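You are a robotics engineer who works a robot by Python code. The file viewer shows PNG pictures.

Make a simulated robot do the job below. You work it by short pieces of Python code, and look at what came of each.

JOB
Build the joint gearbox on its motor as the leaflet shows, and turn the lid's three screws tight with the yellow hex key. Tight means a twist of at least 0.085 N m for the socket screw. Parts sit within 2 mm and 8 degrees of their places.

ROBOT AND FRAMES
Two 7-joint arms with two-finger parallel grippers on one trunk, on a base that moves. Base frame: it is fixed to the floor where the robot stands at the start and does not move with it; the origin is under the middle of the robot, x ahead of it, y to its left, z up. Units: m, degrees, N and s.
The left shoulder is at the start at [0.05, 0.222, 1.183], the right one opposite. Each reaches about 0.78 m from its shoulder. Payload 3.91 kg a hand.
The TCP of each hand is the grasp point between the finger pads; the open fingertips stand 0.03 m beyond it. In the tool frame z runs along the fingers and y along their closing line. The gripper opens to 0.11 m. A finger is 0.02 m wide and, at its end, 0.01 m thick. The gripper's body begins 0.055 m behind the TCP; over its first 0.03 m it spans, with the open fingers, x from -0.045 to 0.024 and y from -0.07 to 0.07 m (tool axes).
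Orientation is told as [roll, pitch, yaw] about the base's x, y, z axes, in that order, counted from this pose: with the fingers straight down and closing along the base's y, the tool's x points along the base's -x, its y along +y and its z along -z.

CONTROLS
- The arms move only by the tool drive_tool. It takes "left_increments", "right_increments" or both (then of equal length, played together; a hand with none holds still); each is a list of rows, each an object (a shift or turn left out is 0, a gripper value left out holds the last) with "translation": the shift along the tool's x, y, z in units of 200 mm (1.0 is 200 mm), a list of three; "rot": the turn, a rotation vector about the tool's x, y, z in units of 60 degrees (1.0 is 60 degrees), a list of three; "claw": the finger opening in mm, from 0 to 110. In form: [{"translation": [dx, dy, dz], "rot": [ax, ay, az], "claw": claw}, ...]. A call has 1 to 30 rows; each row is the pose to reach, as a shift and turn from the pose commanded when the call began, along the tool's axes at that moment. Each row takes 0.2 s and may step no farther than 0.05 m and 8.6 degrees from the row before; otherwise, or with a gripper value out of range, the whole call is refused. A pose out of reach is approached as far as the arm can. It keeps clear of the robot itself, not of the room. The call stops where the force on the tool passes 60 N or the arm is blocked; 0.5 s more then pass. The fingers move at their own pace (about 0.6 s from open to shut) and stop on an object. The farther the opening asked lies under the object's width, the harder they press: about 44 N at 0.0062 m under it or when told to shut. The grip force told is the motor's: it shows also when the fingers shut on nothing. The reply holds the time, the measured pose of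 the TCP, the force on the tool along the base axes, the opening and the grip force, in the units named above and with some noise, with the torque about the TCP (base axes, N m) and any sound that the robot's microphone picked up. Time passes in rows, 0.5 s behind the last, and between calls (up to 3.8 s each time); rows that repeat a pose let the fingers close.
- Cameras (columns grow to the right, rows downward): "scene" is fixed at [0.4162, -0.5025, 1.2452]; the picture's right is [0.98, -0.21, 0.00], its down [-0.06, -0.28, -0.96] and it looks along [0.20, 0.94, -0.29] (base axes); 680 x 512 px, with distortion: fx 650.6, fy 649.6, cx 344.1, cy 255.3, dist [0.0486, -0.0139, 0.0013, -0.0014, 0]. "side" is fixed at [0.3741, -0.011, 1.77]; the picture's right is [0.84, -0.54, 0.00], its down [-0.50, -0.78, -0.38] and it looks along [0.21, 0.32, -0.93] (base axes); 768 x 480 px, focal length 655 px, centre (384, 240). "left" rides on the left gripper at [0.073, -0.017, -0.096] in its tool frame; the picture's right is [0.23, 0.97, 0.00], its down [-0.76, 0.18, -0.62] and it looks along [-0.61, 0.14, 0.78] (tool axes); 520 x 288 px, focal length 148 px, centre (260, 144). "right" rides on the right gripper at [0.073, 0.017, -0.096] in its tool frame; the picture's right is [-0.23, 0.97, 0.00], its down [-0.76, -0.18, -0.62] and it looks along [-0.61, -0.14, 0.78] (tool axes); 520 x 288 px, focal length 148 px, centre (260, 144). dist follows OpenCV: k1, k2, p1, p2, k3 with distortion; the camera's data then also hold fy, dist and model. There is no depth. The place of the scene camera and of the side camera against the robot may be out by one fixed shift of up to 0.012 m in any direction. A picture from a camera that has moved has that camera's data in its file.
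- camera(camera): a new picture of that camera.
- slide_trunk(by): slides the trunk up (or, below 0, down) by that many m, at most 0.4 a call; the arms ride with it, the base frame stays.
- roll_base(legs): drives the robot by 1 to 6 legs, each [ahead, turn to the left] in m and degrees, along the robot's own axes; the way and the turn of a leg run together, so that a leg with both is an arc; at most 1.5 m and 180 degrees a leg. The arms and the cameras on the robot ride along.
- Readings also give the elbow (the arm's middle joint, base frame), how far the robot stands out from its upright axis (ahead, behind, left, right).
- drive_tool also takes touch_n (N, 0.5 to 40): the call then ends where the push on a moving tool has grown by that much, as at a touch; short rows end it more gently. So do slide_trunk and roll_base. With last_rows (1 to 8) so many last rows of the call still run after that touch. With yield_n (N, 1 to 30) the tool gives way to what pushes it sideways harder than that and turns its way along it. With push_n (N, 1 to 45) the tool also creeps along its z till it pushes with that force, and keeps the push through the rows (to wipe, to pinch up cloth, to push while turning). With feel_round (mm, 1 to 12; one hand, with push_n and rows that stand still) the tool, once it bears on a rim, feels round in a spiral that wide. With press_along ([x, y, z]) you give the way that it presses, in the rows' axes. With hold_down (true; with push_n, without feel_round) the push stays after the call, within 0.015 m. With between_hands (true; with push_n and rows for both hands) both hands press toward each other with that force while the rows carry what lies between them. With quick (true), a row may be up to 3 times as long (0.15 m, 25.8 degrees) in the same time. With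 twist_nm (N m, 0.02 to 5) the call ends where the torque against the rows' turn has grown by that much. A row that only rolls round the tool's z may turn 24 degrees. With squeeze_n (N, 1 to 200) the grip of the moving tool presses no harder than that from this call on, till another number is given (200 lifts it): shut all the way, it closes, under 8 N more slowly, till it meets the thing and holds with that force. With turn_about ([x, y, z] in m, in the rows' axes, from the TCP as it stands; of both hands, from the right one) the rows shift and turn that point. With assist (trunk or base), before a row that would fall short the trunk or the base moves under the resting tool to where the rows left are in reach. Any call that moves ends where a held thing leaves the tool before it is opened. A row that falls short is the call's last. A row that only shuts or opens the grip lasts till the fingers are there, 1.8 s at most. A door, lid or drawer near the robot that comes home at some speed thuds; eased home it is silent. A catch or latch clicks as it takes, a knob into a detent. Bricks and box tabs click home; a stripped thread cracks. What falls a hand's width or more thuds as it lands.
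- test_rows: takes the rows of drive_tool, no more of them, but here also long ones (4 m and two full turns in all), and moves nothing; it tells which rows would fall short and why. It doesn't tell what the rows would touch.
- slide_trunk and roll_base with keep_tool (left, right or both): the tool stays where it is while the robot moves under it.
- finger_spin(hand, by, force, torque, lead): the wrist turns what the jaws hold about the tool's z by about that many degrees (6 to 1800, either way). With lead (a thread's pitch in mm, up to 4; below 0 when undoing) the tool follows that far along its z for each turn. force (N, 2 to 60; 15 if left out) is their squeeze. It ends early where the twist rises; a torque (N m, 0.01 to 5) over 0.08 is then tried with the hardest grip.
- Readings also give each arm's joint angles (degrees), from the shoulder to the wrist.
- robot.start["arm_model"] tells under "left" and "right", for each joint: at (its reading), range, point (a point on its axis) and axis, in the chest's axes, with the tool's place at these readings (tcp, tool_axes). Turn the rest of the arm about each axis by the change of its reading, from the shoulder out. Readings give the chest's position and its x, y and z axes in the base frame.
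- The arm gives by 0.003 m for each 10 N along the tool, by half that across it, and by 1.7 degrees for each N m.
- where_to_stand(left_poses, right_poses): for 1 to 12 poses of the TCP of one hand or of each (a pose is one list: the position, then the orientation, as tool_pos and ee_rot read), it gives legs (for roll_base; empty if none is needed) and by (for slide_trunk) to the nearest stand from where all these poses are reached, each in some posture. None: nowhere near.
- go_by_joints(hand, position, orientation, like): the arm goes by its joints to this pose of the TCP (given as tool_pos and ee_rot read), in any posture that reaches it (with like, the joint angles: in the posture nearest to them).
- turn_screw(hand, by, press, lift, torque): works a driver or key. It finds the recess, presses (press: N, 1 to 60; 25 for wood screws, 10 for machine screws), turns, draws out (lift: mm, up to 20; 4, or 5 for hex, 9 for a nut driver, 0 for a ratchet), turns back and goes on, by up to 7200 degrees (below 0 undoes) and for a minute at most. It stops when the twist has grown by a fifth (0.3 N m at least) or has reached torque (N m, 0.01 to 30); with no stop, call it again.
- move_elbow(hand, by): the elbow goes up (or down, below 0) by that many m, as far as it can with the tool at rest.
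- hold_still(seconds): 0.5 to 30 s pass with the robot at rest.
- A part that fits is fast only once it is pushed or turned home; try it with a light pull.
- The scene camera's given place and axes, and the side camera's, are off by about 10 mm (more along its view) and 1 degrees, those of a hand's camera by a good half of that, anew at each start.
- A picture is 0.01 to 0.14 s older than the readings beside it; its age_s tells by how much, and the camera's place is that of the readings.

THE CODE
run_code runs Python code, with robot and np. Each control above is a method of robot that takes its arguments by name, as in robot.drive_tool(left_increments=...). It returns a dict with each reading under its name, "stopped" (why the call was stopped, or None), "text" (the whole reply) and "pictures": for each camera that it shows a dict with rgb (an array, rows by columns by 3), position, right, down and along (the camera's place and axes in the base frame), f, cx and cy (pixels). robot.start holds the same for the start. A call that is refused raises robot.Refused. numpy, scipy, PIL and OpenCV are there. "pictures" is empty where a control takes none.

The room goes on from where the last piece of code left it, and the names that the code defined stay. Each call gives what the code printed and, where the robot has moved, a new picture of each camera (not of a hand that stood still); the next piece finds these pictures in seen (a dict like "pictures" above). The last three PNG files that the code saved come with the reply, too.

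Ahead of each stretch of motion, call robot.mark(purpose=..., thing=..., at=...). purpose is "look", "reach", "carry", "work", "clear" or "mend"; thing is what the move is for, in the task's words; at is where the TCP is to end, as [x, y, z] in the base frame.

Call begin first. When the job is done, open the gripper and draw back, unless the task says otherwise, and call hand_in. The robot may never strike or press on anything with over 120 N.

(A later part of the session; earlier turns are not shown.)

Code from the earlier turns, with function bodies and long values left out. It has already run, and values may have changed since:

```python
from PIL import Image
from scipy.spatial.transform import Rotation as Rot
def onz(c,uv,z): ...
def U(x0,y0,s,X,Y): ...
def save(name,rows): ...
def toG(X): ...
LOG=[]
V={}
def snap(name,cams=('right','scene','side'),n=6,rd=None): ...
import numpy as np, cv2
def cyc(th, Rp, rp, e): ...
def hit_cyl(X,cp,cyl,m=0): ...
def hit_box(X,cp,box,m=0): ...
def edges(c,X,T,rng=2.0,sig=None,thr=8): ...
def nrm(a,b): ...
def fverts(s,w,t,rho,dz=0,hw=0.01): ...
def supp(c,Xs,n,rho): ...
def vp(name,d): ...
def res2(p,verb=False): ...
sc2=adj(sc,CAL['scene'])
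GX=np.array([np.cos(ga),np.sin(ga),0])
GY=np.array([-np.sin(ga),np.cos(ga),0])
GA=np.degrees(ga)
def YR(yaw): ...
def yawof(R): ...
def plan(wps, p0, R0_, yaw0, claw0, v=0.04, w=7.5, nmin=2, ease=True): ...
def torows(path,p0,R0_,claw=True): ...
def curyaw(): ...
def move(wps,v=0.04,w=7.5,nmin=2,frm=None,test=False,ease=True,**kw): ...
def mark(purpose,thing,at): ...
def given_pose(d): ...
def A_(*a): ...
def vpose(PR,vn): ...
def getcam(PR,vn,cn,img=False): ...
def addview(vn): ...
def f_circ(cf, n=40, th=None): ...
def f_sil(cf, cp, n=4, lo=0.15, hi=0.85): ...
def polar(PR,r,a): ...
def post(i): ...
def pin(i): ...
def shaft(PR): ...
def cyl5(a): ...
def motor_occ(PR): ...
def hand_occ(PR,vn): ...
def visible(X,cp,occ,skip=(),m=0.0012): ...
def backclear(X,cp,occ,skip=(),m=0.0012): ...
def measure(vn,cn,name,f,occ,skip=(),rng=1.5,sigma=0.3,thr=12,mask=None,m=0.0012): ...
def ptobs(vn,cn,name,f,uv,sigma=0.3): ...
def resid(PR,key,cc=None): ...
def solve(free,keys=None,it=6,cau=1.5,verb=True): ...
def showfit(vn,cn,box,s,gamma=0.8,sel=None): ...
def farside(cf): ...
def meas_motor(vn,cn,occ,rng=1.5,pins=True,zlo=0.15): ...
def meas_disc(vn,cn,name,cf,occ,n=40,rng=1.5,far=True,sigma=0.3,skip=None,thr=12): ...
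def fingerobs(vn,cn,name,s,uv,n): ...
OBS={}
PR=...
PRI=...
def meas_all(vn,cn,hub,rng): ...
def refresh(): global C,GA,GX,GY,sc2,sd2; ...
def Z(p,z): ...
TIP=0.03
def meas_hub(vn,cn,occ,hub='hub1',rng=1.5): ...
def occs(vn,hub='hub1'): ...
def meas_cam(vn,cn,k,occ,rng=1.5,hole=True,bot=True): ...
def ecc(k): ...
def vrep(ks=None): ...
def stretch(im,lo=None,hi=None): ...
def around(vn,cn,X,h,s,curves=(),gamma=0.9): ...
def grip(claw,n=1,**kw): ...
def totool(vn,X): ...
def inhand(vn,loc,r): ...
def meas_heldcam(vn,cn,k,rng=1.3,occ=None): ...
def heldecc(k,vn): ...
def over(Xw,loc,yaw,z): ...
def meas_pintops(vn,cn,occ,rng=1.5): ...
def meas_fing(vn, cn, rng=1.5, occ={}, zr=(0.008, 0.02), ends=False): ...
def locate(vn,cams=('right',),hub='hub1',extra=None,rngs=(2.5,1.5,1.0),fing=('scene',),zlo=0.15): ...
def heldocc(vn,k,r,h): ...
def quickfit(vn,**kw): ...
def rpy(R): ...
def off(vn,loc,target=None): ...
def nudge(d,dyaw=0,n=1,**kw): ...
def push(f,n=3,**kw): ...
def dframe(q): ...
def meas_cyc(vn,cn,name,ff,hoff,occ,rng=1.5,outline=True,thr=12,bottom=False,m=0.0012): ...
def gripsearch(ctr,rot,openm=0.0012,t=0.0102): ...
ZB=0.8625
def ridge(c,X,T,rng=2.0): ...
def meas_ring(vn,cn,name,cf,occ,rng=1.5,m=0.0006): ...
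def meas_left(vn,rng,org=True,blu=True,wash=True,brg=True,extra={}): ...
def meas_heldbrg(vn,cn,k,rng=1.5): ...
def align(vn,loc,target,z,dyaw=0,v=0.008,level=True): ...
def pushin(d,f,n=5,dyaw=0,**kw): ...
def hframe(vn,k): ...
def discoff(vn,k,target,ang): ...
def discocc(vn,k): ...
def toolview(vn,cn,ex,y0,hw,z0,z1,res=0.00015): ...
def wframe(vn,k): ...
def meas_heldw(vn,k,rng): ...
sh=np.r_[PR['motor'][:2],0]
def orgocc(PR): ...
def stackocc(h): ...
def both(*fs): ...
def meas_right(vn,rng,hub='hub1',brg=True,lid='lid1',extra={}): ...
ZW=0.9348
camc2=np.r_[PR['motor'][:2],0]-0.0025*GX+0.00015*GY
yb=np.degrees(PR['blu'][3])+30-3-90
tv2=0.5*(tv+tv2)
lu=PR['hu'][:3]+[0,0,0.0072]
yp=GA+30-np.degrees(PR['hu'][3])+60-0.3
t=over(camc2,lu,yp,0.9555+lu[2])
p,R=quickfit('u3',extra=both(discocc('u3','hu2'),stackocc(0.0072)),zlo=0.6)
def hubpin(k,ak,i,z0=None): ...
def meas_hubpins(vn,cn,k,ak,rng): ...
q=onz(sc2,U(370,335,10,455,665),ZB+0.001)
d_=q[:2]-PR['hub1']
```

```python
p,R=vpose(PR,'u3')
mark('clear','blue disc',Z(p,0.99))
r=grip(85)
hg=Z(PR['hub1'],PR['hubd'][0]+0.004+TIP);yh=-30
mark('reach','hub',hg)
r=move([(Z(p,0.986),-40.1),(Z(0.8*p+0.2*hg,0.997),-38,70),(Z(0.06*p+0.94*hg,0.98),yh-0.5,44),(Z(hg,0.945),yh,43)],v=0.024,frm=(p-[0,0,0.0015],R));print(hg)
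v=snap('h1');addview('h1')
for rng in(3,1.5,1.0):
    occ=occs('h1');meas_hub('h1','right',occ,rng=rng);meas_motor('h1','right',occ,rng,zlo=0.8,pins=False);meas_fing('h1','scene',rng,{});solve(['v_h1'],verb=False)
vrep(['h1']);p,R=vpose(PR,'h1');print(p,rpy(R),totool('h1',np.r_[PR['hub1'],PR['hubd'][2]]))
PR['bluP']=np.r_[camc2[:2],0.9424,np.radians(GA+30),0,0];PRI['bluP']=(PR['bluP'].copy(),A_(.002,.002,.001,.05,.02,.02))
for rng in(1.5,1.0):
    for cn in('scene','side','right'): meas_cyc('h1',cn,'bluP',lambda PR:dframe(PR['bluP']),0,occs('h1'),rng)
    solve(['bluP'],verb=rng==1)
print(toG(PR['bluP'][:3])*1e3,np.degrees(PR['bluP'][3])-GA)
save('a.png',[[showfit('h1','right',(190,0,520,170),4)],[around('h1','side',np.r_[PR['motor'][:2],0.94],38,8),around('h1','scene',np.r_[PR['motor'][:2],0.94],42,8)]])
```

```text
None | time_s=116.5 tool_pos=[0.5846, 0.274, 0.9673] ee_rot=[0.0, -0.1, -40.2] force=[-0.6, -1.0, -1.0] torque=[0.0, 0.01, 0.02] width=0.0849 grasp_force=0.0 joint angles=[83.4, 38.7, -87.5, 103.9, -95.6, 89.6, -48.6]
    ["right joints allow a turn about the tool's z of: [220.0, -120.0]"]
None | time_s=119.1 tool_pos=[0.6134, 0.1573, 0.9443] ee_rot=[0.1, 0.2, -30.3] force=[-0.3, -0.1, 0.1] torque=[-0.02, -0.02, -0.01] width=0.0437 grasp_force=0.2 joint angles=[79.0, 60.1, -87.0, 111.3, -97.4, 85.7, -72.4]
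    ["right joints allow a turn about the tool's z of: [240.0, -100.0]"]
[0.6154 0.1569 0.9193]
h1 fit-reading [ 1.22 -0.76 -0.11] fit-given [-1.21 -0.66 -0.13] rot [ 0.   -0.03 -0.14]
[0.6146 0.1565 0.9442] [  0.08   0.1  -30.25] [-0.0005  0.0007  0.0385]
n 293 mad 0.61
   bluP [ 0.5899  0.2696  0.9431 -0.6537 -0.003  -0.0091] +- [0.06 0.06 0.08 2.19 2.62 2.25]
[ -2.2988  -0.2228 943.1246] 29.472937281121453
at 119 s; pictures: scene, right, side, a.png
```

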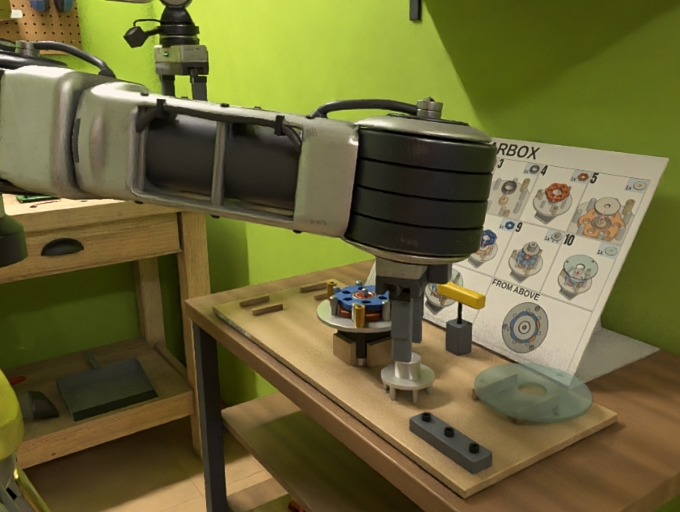

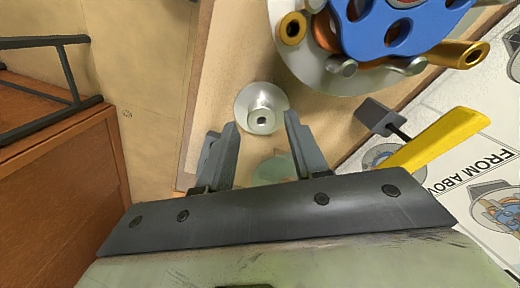

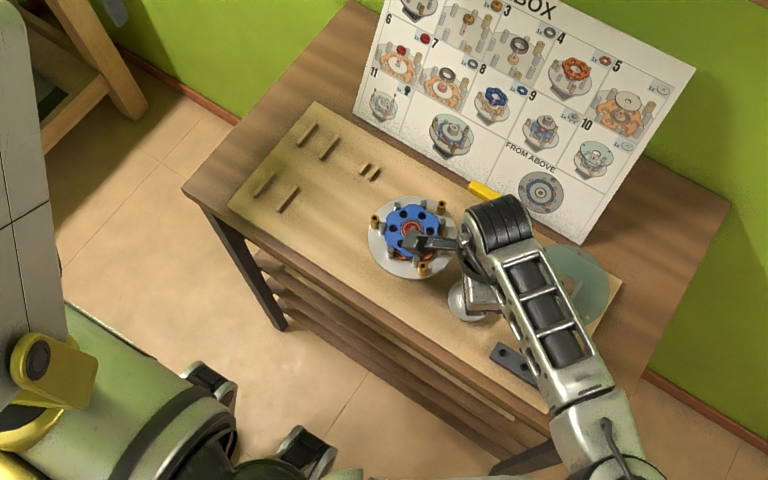

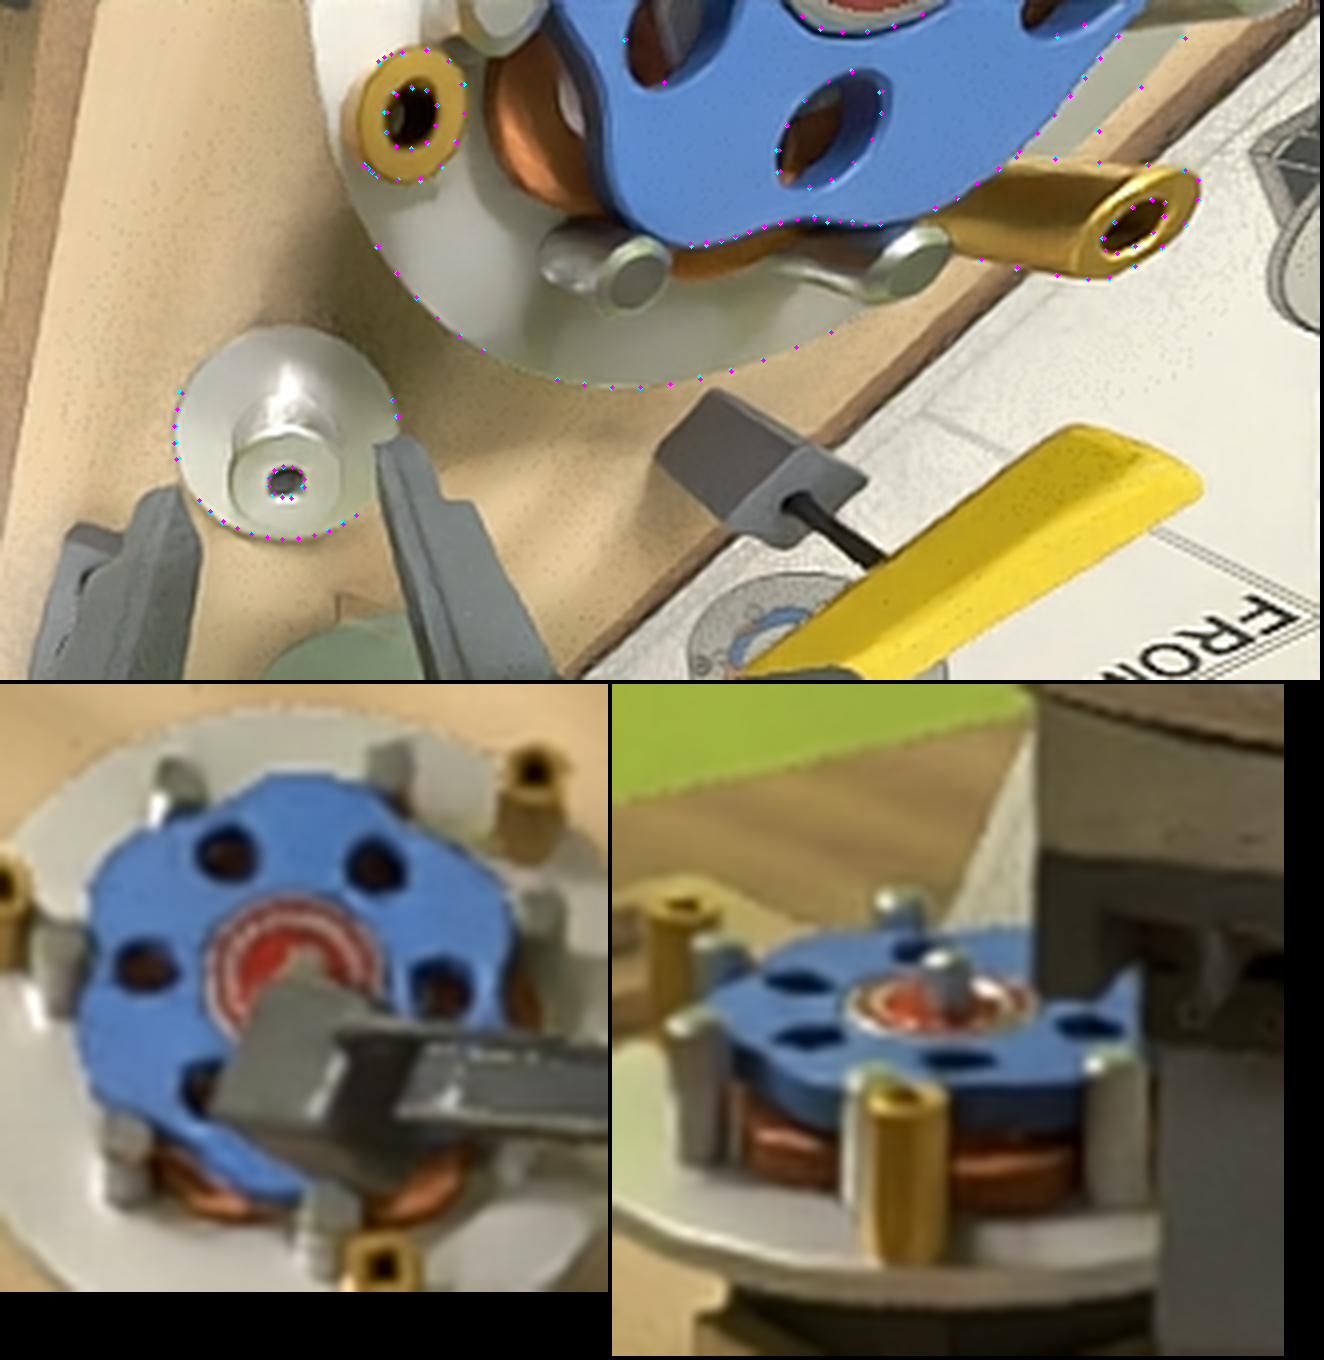

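```python
dd_=Z(hg-p,0)
r=move([(Z(p+0.7*dd_,0.932),yh,40),(Z(p+0.7*dd_,hg[2]),yh,38)],v=0.009,frm=(p,R))
r=grip(19)
v=snap('hg');addview('hg')
for rng in(3,1.5,1.0):
    occ=occs('hg');meas_motor('hg','right',occ,rng,zlo=0.8,pins=False);meas_cyc('hg','right','bluP',lambda PR:dframe(PR['bluP']),0,occ,rng);meas_fing('hg','scene',rng,{});solve(['v_hg'],verb=False)
p,R=vpose(PR,'hg');a=totool('hg',np.r_[PR['hub1'],PR['hubd'][0]]);print(p,rpy(R),a)
assert 0.027<r['right_width']<0.031
HL=PR['hubd'][0]-ZB
def meas_heldhub(vn,cn,k,rng):
    ff=hframe(vn,k);occ=motor_occ(PR);occ.update(hand_occ(PR,vn));c,A=ff(PR);d=PR['hubd'];hb=d[2]-d[0]
    occ['boss']=(c[0],c[1],d[3],c[2],c[2]+hb);occ['flange']=(c[0],c[1],d[1],c[2]-0.005,c[2])
    cf=lambda PR:(ff(PR)[0],PR['hubd'][1],ff(PR)[1]);fs=farside(cf)
    measure(vn,cn,k+'f',f_circ(cf,48),occ,('flange',),rng,0.3,10,mask=None if cn=='right' else fs)
    if cn=='right': measure(vn,cn,k+'h',f_circ(lambda PR:(ff(PR)[0]+ff(PR)[1][:,2]*hb,PR['hubd'][4],ff(PR)[1]),14),occ,('boss',),rng,0.4,10)
    else:
        measure(vn,cn,k+'fb',f_circ(lambda PR:(ff(PR)[0]-ff(PR)[1][:,2]*PR['hubp'][2],PR['hubd'][1]-0.0002,ff(PR)[1]),48),occ,('flange',),rng,0.5,10,mask=lambda X,c:~fs(X,c))
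        def hp_(i):
            def f(PR):
                c,A=ff(PR);q=c+A@[PR['hubp'][0]*np.cos(i*np.pi/3),PR['hubp'][0]*np.sin(i*np.pi/3),-0.014];return q[:2],PR['hubp'][1],c[2]-HL+0.002,c[2]-0.005
            return f
        for i in range(6): occ['hp%d'%i]=cyl5(hp_(i)(PR))
        cp=getcam(PR,vn,cn)['position']
        for i in range(6): measure(vn,cn,k+'p%d'%i,f_sil(hp_(i),cp,6,0.05,0.9),occ,('hp%d'%i,),rng,0.3,12,m=0.0008)
PR['hh']=A_(a[0],0,a[2],PR['ha1'][0]-np.radians(yawof(R)),0,0);PRI['hh']=(PR['hh'].copy(),A_(.002,.001,.0005,.05,.005,.005))
for rng in(1.5,1.0):
    for cn in('right','scene'): meas_heldhub('hg',cn,'hh',rng)
    solve(['hh'],verb=rng==1)
lh=PR['hh'][:3]+[0,0,HL];yp=GA+29.8-np.degrees(PR['hh'][3]);yp=(yp+40+30)%60-70;print(yp)
t=over(sh,lh,yp,0.9555+lh[2])
mark('carry','hub',t)
r=move([(Z(p,0.965),yh),(Z(0.93*p+0.07*t,1.012),yh-2),(Z(0.55*p+0.45*t,1.024),yh-6),(Z(0.08*p+0.92*t,1.021),yp),(t,yp)],v=0.024,frm=(p,R));print(t)
def hubocc(vn,k):
    def f(PR):
        c,A=hframe(vn,k)(PR);return {'flange':(c[0],c[1],0.031,c[2]-HL,c[2])}
    return f
p,R=quickfit('h2',hub=None,extra=both(hubocc('h2','hh'),stackocc(0.019)),zlo=0.8)
PR['hh2']=PR['hh'].copy();PRI['hh2']=(PR['hh'].copy(),A_(.001,.001,.001,.05,.005,.005))
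for rng in(1.5,1.0):
    for cn in('right','scene'): meas_heldhub('h2',cn,'hh2',rng)
    solve(['hh2'],verb=rng==1)
def huboff(vn,k):
    c,A=hframe(vn,k)(PR);b=c-A[:,2]*HL;d=b-sh;a=(np.degrees(np.arctan2(A[1,0],A[0,0]))-GA)%60
    print('hub offset G (mm)',round(d@GX*1e3,2),round(d@GY*1e3,2),'tips z',round(b[2],4),'flange top',round(c[2],4),'angle',round(a,2),'tilt G',np.degrees([A[:,2]@GX,A[:,2]@GY]).round(2));return d,a
d,a=huboff('h2','hh2')
save('a.png',[[showfit('h2','right',(190,25,340,165),5),showfit('h2','scene',(320,240,410,325),9)]])
```

```text
None | time_s=120.1 tool_pos=[0.6147, 0.1565, 0.9191] ee_rot=[0.1, 0.3, -29.6] force=[-0.2, 1.0, 0.3] torque=[0.0, -0.01, -0.01] width=0.0389 grasp_force=0.1 joint angles=[76.1, 59.4, -88.3, 110.0, -100.1, 82.6, -73.0]
    ["right joints allow a turn about the tool's z of: [240.0, -100.0]"]
None | time_s=120.7 tool_pos=[0.6139, 0.1561, 0.9195] ee_rot=[0.2, 0.3, -29.6] force=[1.0, 0.5, 0.7] torque=[0.02, 0.02, 0.0] width=0.0291 grasp_force=44.2 joint angles=[76.1, 59.6, -88.3, 110.2, -100.1, 82.6, -73.0]
    ["right joints allow a turn about the tool's z of: [240.0, -100.0]"]
[0.6144 0.1564 0.9194] [  0.18   0.12 -29.77] [-0.0007  0.0009  0.0341]
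n 94 mad 0.48
   hh [-0.0008  0.0003  0.0341 -0.9989  0.0019 -0.0044] +- [0.08 0.09 0.12 6.44 3.62 3.48]
-39.89584054750618
None | time_s=123.4 tool_pos=[0.5924, 0.2676, 1.0107] ee_rot=[-0.3, -0.2, -39.8] force=[-0.2, 0.1, -1.1] torque=[0.01, 0.01, 0.0] width=0.0291 grasp_force=43.9 joint angles=[88.4, 39.3, -84.7, 103.1, -90.2, 94.8, -50.3]
    ["right joints allow a turn about the tool's z of: [220.0, -120.0]"]
[0.5902 0.2679 1.0124]
h2 fit-reading [0.28 0.99 1.6 ] fit-given [-1.05 -1.1  -0.55] rot [-0.03 -0.02 -0.1 ]
n 96 mad 0.72
   hh2 [-0.0005  0.0003  0.0346 -1.0136  0.0047 -0.002 ] +- [0.07 0.08 0.13 6.52 3.85 3.51]
hub offset G (mm) 0.38 2.35 tips z 0.9549 flange top 0.9777 angle 29.04 tilt G [-0.36 -0.09]
at 123 s; pictures: scene, right, side, a.png
```

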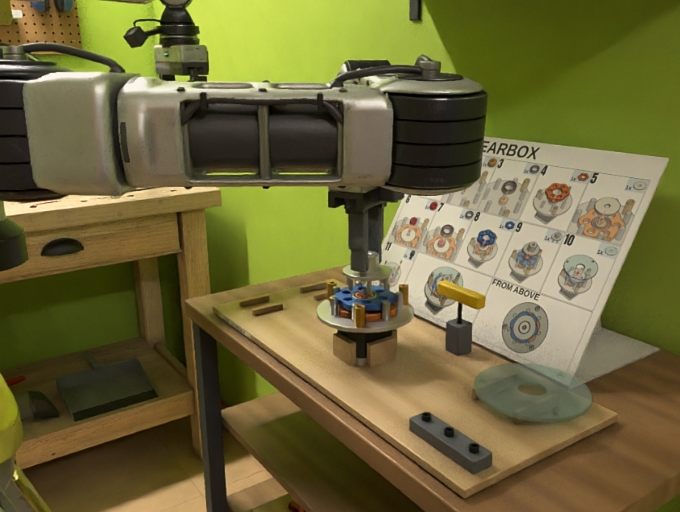

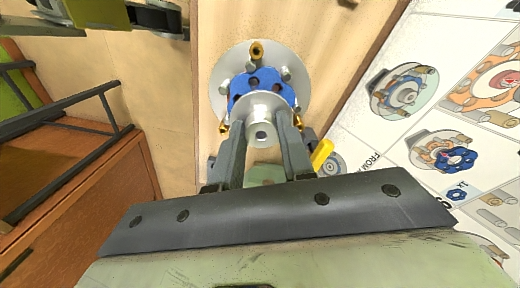

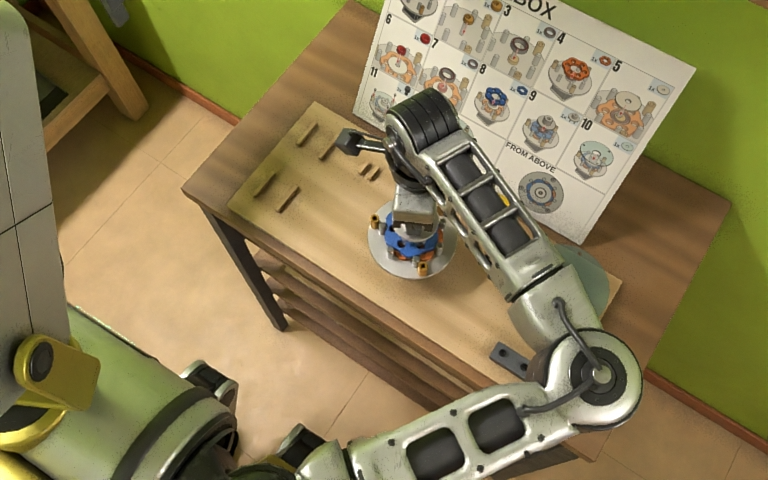

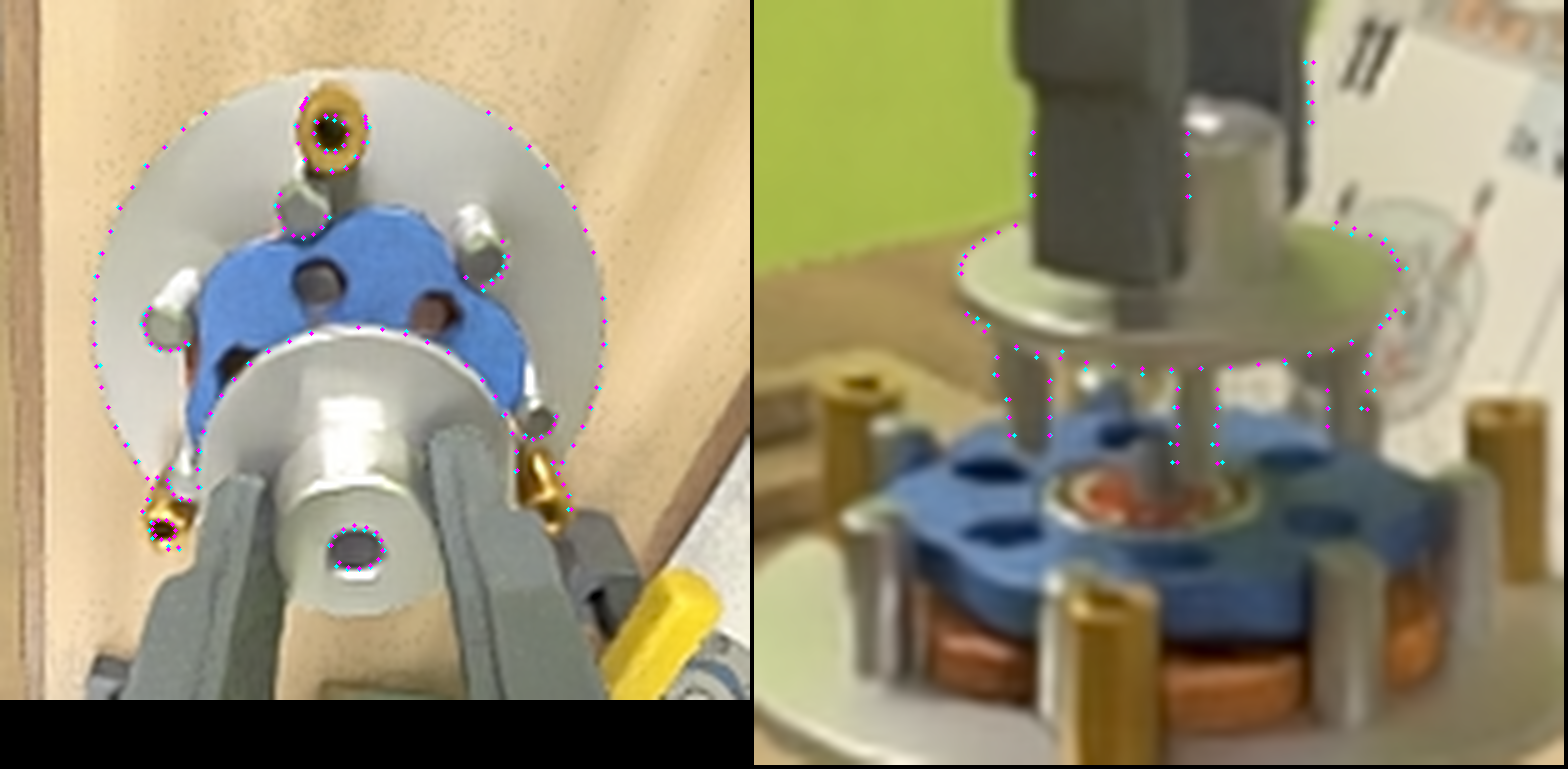

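```python
r=nudge([-0.85*d[0],-0.85*d[1],0.9465-d[2]],dyaw=0.4,n=2)
def hubfit(vn,k,kprev):
    p,R=quickfit(vn,hub=None,extra=both(hubocc(vn,kprev),stackocc(0.019)),zlo=0.8)
    PR[k]=PR[kprev].copy();PRI[k]=(PR[kprev].copy(),A_(.0005,.0005,.0005,.01,.005,.005))
    for rng in(1.5,1.0):
        for cn in('right','scene'): meas_heldhub(vn,cn,k,rng)
        solve([k],verb=rng==1)
    return huboff(vn,k)
d,a=hubfit('h3','hh3','hh2')
assert np.hypot(*d[:2])<0.0015
mark('work','hub',Z(sh,0.948+0.0345))
r=pushin(-0.75*d,6,n=15)
d,a=hubfit('h4','hh4','hh3')
save('a.png',[[around('h4','right',np.r_[PR['motor'][:2],0.95],55,7),around('h4','scene',np.r_[PR['motor'][:2],0.945],42,8)]])
```

```text
None | time_s=124.2 tool_pos=[0.59, 0.2686, 1.0037] ee_rot=[-0.4, -0.1, -39.7] force=[-0.2, -0.3, -0.7] torque=[0.0, 0.0, -0.03] width=0.0291 grasp_force=44.1 joint angles=[87.6, 39.5, -85.1, 103.8, -90.9, 94.1, -49.9]
    ["right joints allow a turn about the tool's z of: [220.0, -120.0]"]
h3 fit-reading [-0.25 -0.5   1.03] fit-given [-1.06 -1.26  0.27] rot [ 0.01 -0.08  0.04]
n 92 mad 0.81
   hh3 [-0.0004  0.      0.0348 -0.9996 -0.0003  0.002 ] +- [0.08 0.09 0.13 6.05 3.87 3.64]
hub offset G (mm) -0.41 -0.96 tips z 0.9471 flange top 0.9699 angle 30.01 tilt G [-0.21  0.27]
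None | time_s=127.4 tool_pos=[0.5898, 0.2678, 0.9817] ee_rot=[-0.2, -0.1, -39.8] force=[-0.8, -1.2, 7.6] torque=[-0.04, 0.07, 0.01] width=0.0291 grasp_force=43.7 joint angles=[85.2, 39.5, -86.3, 103.5, -93.4, 91.7, -50.3]
    ["right joints allow a turn about the tool's z of: [220.0, -120.0]"]
h4 fit-reading [1.08 0.48 0.37] fit-given [-1.69 -0.45  1.45] rot [-0.01 -0.04  0.04]
n 74 mad 0.69
   hh4 [-0.0007  0.0001  0.0343 -0.9924 -0.0034 -0.0016] +- [0.07 0.08 0.13 8.05 3.85 3.67]
hub offset G (mm) 0.07 0.4 tips z 0.925 flange top 0.9478 angle 30.42 tilt G [-0.34  0.27]
at 127 s; pictures: scene, right, side, a.png
```

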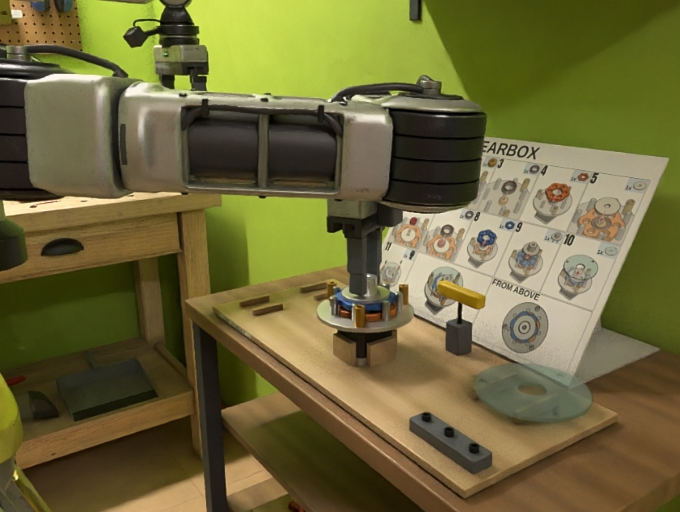

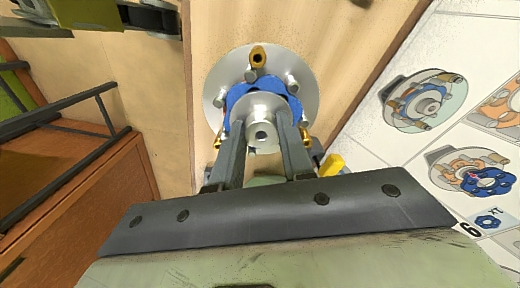

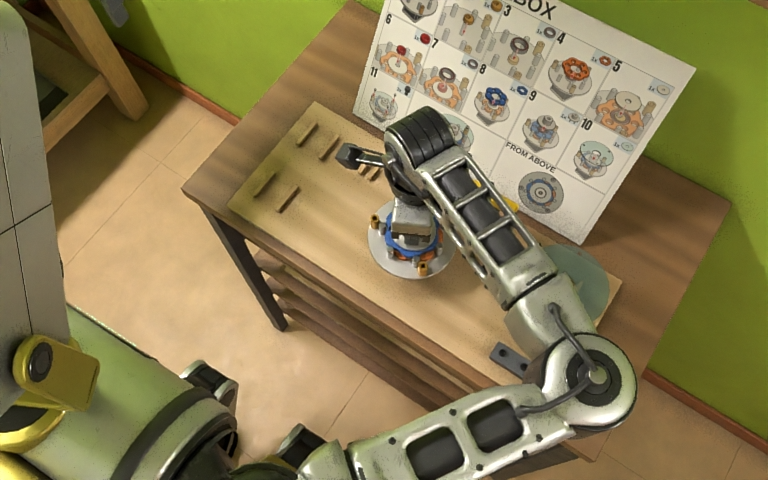

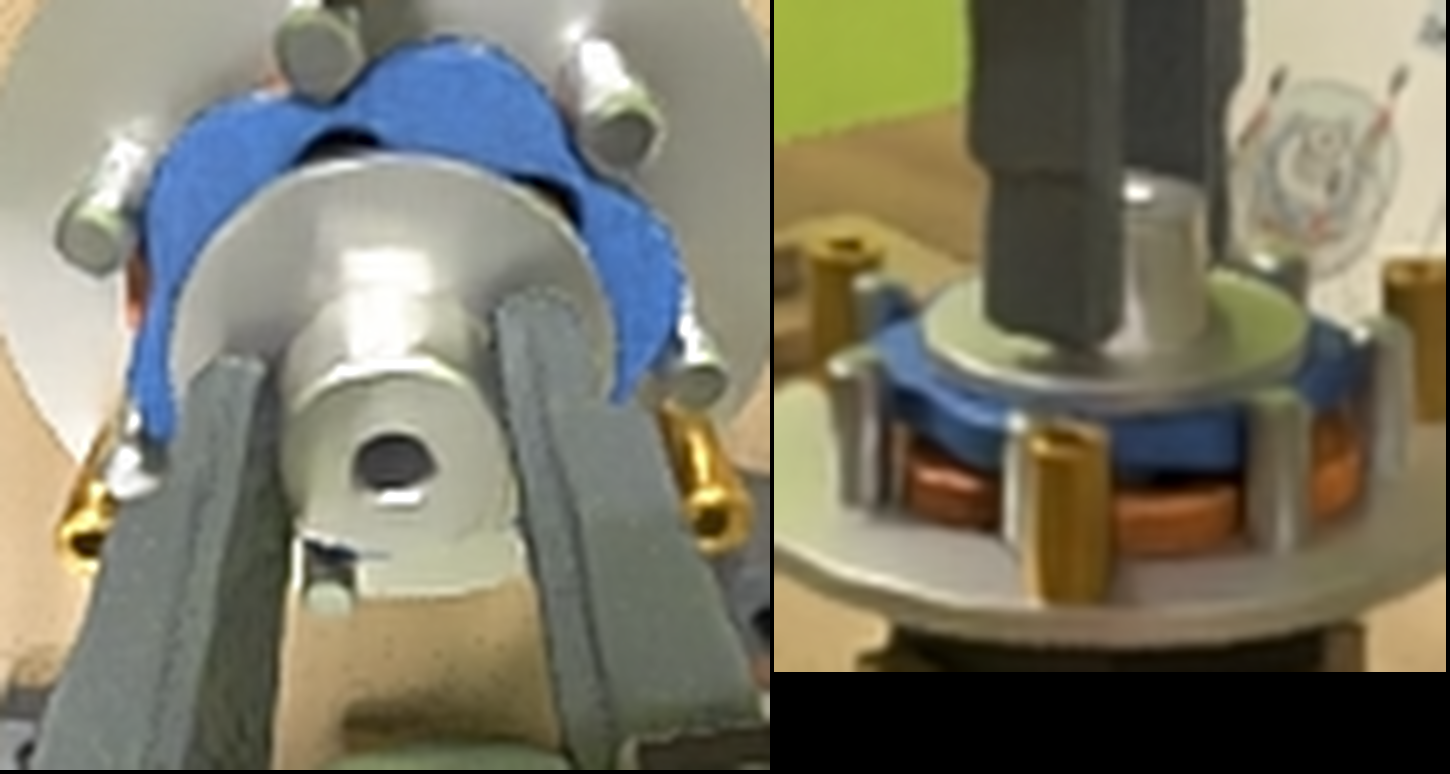

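```python
PR['lidt']=A_(0.0036,0.003);PRI['lidt']=(PR['lidt'].copy(),A_(.001,.0007))
PR['la1']=A_(np.radians(GA+94.8))
def meas_lid(vn,cn,k,ff,occ,rng,holes=True,bottom=True,thr=7,ctr=True):
    cf=lambda PR:(ff(PR)[0],PR['lidd'][0],ff(PR)[1]);fs=farside(cf)
    measure(vn,cn,k+'o',f_circ(cf,90),occ,(),rng,0.3,thr,mask=fs)
    if bottom: measure(vn,cn,k+'b',f_circ(lambda PR:(ff(PR)[0]-ff(PR)[1][:,2]*PR['lidt'][0],PR['lidd'][0],ff(PR)[1]),90),occ,(),rng,0.4,thr,mask=lambda X,c:~fs(X,c))
    if ctr:
        ch=lambda PR:(ff(PR)[0],PR['lidd'][1],ff(PR)[1]);measure(vn,cn,k+'c',f_circ(ch,30),occ,(),rng,0.5,thr,mask=lambda X,c:~farside(ch)(X,c))
    if holes:
        for i in range(3):
            def h(PR,i=i):
                c,A=ff(PR);a=i*2*np.pi/3;return c+A@[PR['post'][0]*np.cos(a),PR['post'][0]*np.sin(a),-PR['lidt'][0]/2],PR['lidt'][1]*0.9,A
            measure(vn,cn,k+'s%d'%i,f_circ(h,12),occ,(),1.0,0.3,5)
lf=lambda PR:(PR['lid1'],Rot.from_euler('z',PR['la1'][0]).as_matrix())
for k in [k for k in OBS if k[2] in('lid','lidh') and k[0] not in('start','stand','pre1')]: del OBS[k]
for rng in(1.5,1.0):
    for vn,cn in(('u1','side'),('u1','scene'),('o1','side'),('r3','right'),('c1','right'),('c4','right')):
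        meas_lid(vn,cn,'L1',lf,occs(vn) if cn=='right' else {},rng,holes=cn!='scene')
    solve(['lid1','la1','lidt','lidd'],verb=rng==1)
print(toG(PR['lid1']),np.degrees(PR['la1'])-GA)
save('a.png',[[showfit('u1','side',(512,236,618,336),7),showfit('c1','right',(10,0,145,120),6)],[showfit('u1','scene',(465,355,600,432),10)]])
```

```text
n 917 mad 0.38
   lid1 [0.7421 0.1022 0.8811] +- [0.07 0.05 0.08]
   la1 [0.4907] +- [1.76]
   lidt [0.0036 0.0024] +- [0.17 0.08]
   lidd [0.063  0.0154] +- [0.04 0.11]
[0.2113 0.0742 0.8811] [95.0397]
at 127 s; pictures: a.png
```

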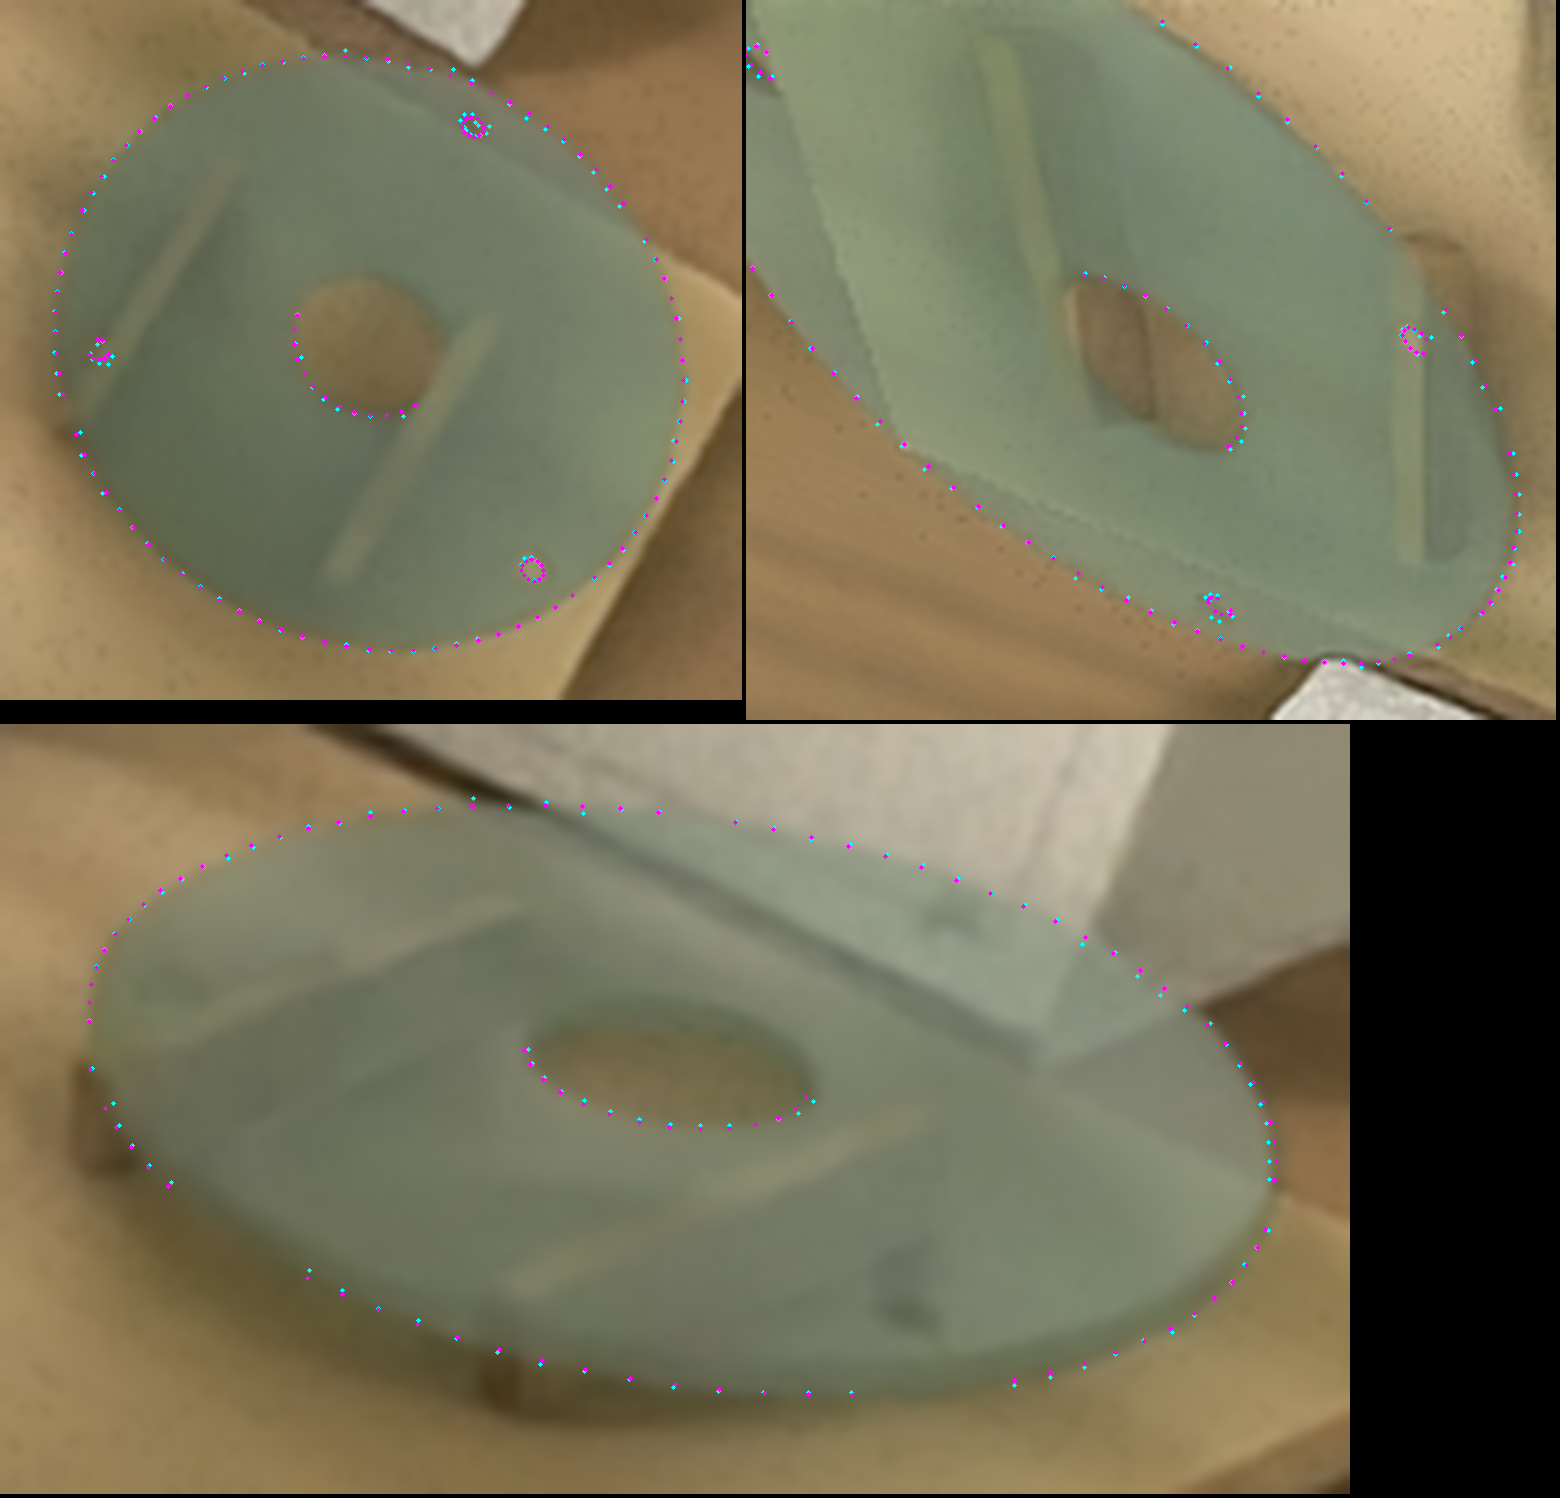

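```python
import inspect
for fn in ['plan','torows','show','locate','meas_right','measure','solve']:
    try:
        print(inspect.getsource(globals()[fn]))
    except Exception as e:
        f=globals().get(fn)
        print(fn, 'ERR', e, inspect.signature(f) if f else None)
snap('now',('right','scene','side'))
Image.fromarray(cv2.resize(V['now']['scene']['rgb'],None,fx=2,fy=2,interpolation=cv2.INTER_CUBIC)).save('a.png')
Image.fromarray(cv2.resize(V['now']['side']['rgb'],None,fx=2,fy=2,interpolation=cv2.INTER_CUBIC)).save('b.png')
Image.fromarray(cv2.resize(V['h1']['right']['rgb'],None,fx=3,fy=3,interpolation=cv2.INTER_CUBIC)).save('c.png')
print(LOG[-1]['text'])
```

```text
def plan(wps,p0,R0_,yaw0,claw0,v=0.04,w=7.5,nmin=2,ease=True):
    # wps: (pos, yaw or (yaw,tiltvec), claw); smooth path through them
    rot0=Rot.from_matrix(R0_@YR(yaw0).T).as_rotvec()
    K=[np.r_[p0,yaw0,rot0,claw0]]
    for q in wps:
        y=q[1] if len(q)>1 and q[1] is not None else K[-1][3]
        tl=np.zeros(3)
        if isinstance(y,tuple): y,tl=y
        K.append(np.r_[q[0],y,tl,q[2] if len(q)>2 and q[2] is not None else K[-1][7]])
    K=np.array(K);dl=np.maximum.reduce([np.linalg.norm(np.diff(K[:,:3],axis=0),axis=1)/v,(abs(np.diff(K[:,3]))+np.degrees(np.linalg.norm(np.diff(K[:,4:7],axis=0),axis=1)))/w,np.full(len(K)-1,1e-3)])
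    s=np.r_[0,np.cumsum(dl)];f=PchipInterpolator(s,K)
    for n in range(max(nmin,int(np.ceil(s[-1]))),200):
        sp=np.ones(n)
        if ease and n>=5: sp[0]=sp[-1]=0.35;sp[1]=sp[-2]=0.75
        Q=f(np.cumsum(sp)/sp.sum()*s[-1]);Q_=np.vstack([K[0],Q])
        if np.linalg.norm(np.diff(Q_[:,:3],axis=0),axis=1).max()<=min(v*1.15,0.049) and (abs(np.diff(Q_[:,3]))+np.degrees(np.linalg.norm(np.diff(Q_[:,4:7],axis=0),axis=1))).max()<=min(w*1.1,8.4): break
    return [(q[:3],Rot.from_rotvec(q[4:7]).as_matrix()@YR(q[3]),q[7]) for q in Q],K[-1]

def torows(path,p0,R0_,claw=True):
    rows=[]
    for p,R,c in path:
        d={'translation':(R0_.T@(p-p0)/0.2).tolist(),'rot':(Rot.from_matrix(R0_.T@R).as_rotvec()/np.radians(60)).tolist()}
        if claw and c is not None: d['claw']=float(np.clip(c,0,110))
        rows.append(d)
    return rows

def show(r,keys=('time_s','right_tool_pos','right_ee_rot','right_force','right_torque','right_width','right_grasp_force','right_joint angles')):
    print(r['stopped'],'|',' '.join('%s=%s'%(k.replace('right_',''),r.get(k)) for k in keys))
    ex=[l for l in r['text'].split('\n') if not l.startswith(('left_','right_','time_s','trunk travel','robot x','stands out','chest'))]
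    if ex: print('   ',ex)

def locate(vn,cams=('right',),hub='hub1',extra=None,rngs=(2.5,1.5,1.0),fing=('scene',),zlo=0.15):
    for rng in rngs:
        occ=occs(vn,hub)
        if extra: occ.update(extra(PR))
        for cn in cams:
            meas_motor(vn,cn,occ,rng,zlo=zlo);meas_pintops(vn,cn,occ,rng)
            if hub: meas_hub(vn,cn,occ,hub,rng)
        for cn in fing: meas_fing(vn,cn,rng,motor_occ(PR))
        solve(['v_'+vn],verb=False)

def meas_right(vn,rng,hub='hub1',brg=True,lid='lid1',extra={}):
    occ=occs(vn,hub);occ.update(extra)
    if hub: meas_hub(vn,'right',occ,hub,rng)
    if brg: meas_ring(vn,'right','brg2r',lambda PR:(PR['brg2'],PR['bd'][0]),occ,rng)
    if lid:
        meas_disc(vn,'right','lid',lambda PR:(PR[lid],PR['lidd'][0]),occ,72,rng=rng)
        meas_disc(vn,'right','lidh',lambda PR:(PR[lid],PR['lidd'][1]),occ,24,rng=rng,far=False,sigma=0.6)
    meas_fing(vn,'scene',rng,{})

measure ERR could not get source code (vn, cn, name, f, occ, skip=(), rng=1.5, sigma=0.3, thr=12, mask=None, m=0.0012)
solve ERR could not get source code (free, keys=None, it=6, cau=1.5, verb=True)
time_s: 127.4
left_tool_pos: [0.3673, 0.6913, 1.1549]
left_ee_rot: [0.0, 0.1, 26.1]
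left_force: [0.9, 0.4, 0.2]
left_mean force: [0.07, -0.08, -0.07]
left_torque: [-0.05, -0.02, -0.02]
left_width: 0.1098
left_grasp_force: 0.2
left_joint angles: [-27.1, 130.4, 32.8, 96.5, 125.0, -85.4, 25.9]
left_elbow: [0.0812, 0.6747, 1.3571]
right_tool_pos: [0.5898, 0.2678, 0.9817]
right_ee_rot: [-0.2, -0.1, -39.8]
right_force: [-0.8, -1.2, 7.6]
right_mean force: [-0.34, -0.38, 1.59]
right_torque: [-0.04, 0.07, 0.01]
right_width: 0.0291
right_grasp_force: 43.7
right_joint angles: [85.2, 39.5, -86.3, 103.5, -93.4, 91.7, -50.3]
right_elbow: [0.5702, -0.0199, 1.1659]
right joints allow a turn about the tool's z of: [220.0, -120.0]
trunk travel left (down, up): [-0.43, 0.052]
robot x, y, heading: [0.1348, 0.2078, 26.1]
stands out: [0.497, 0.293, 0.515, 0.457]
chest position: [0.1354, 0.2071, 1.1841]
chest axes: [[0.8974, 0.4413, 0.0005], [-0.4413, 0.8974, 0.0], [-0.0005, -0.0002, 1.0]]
at 127 s; pictures: a.png, b.png, c.png
```

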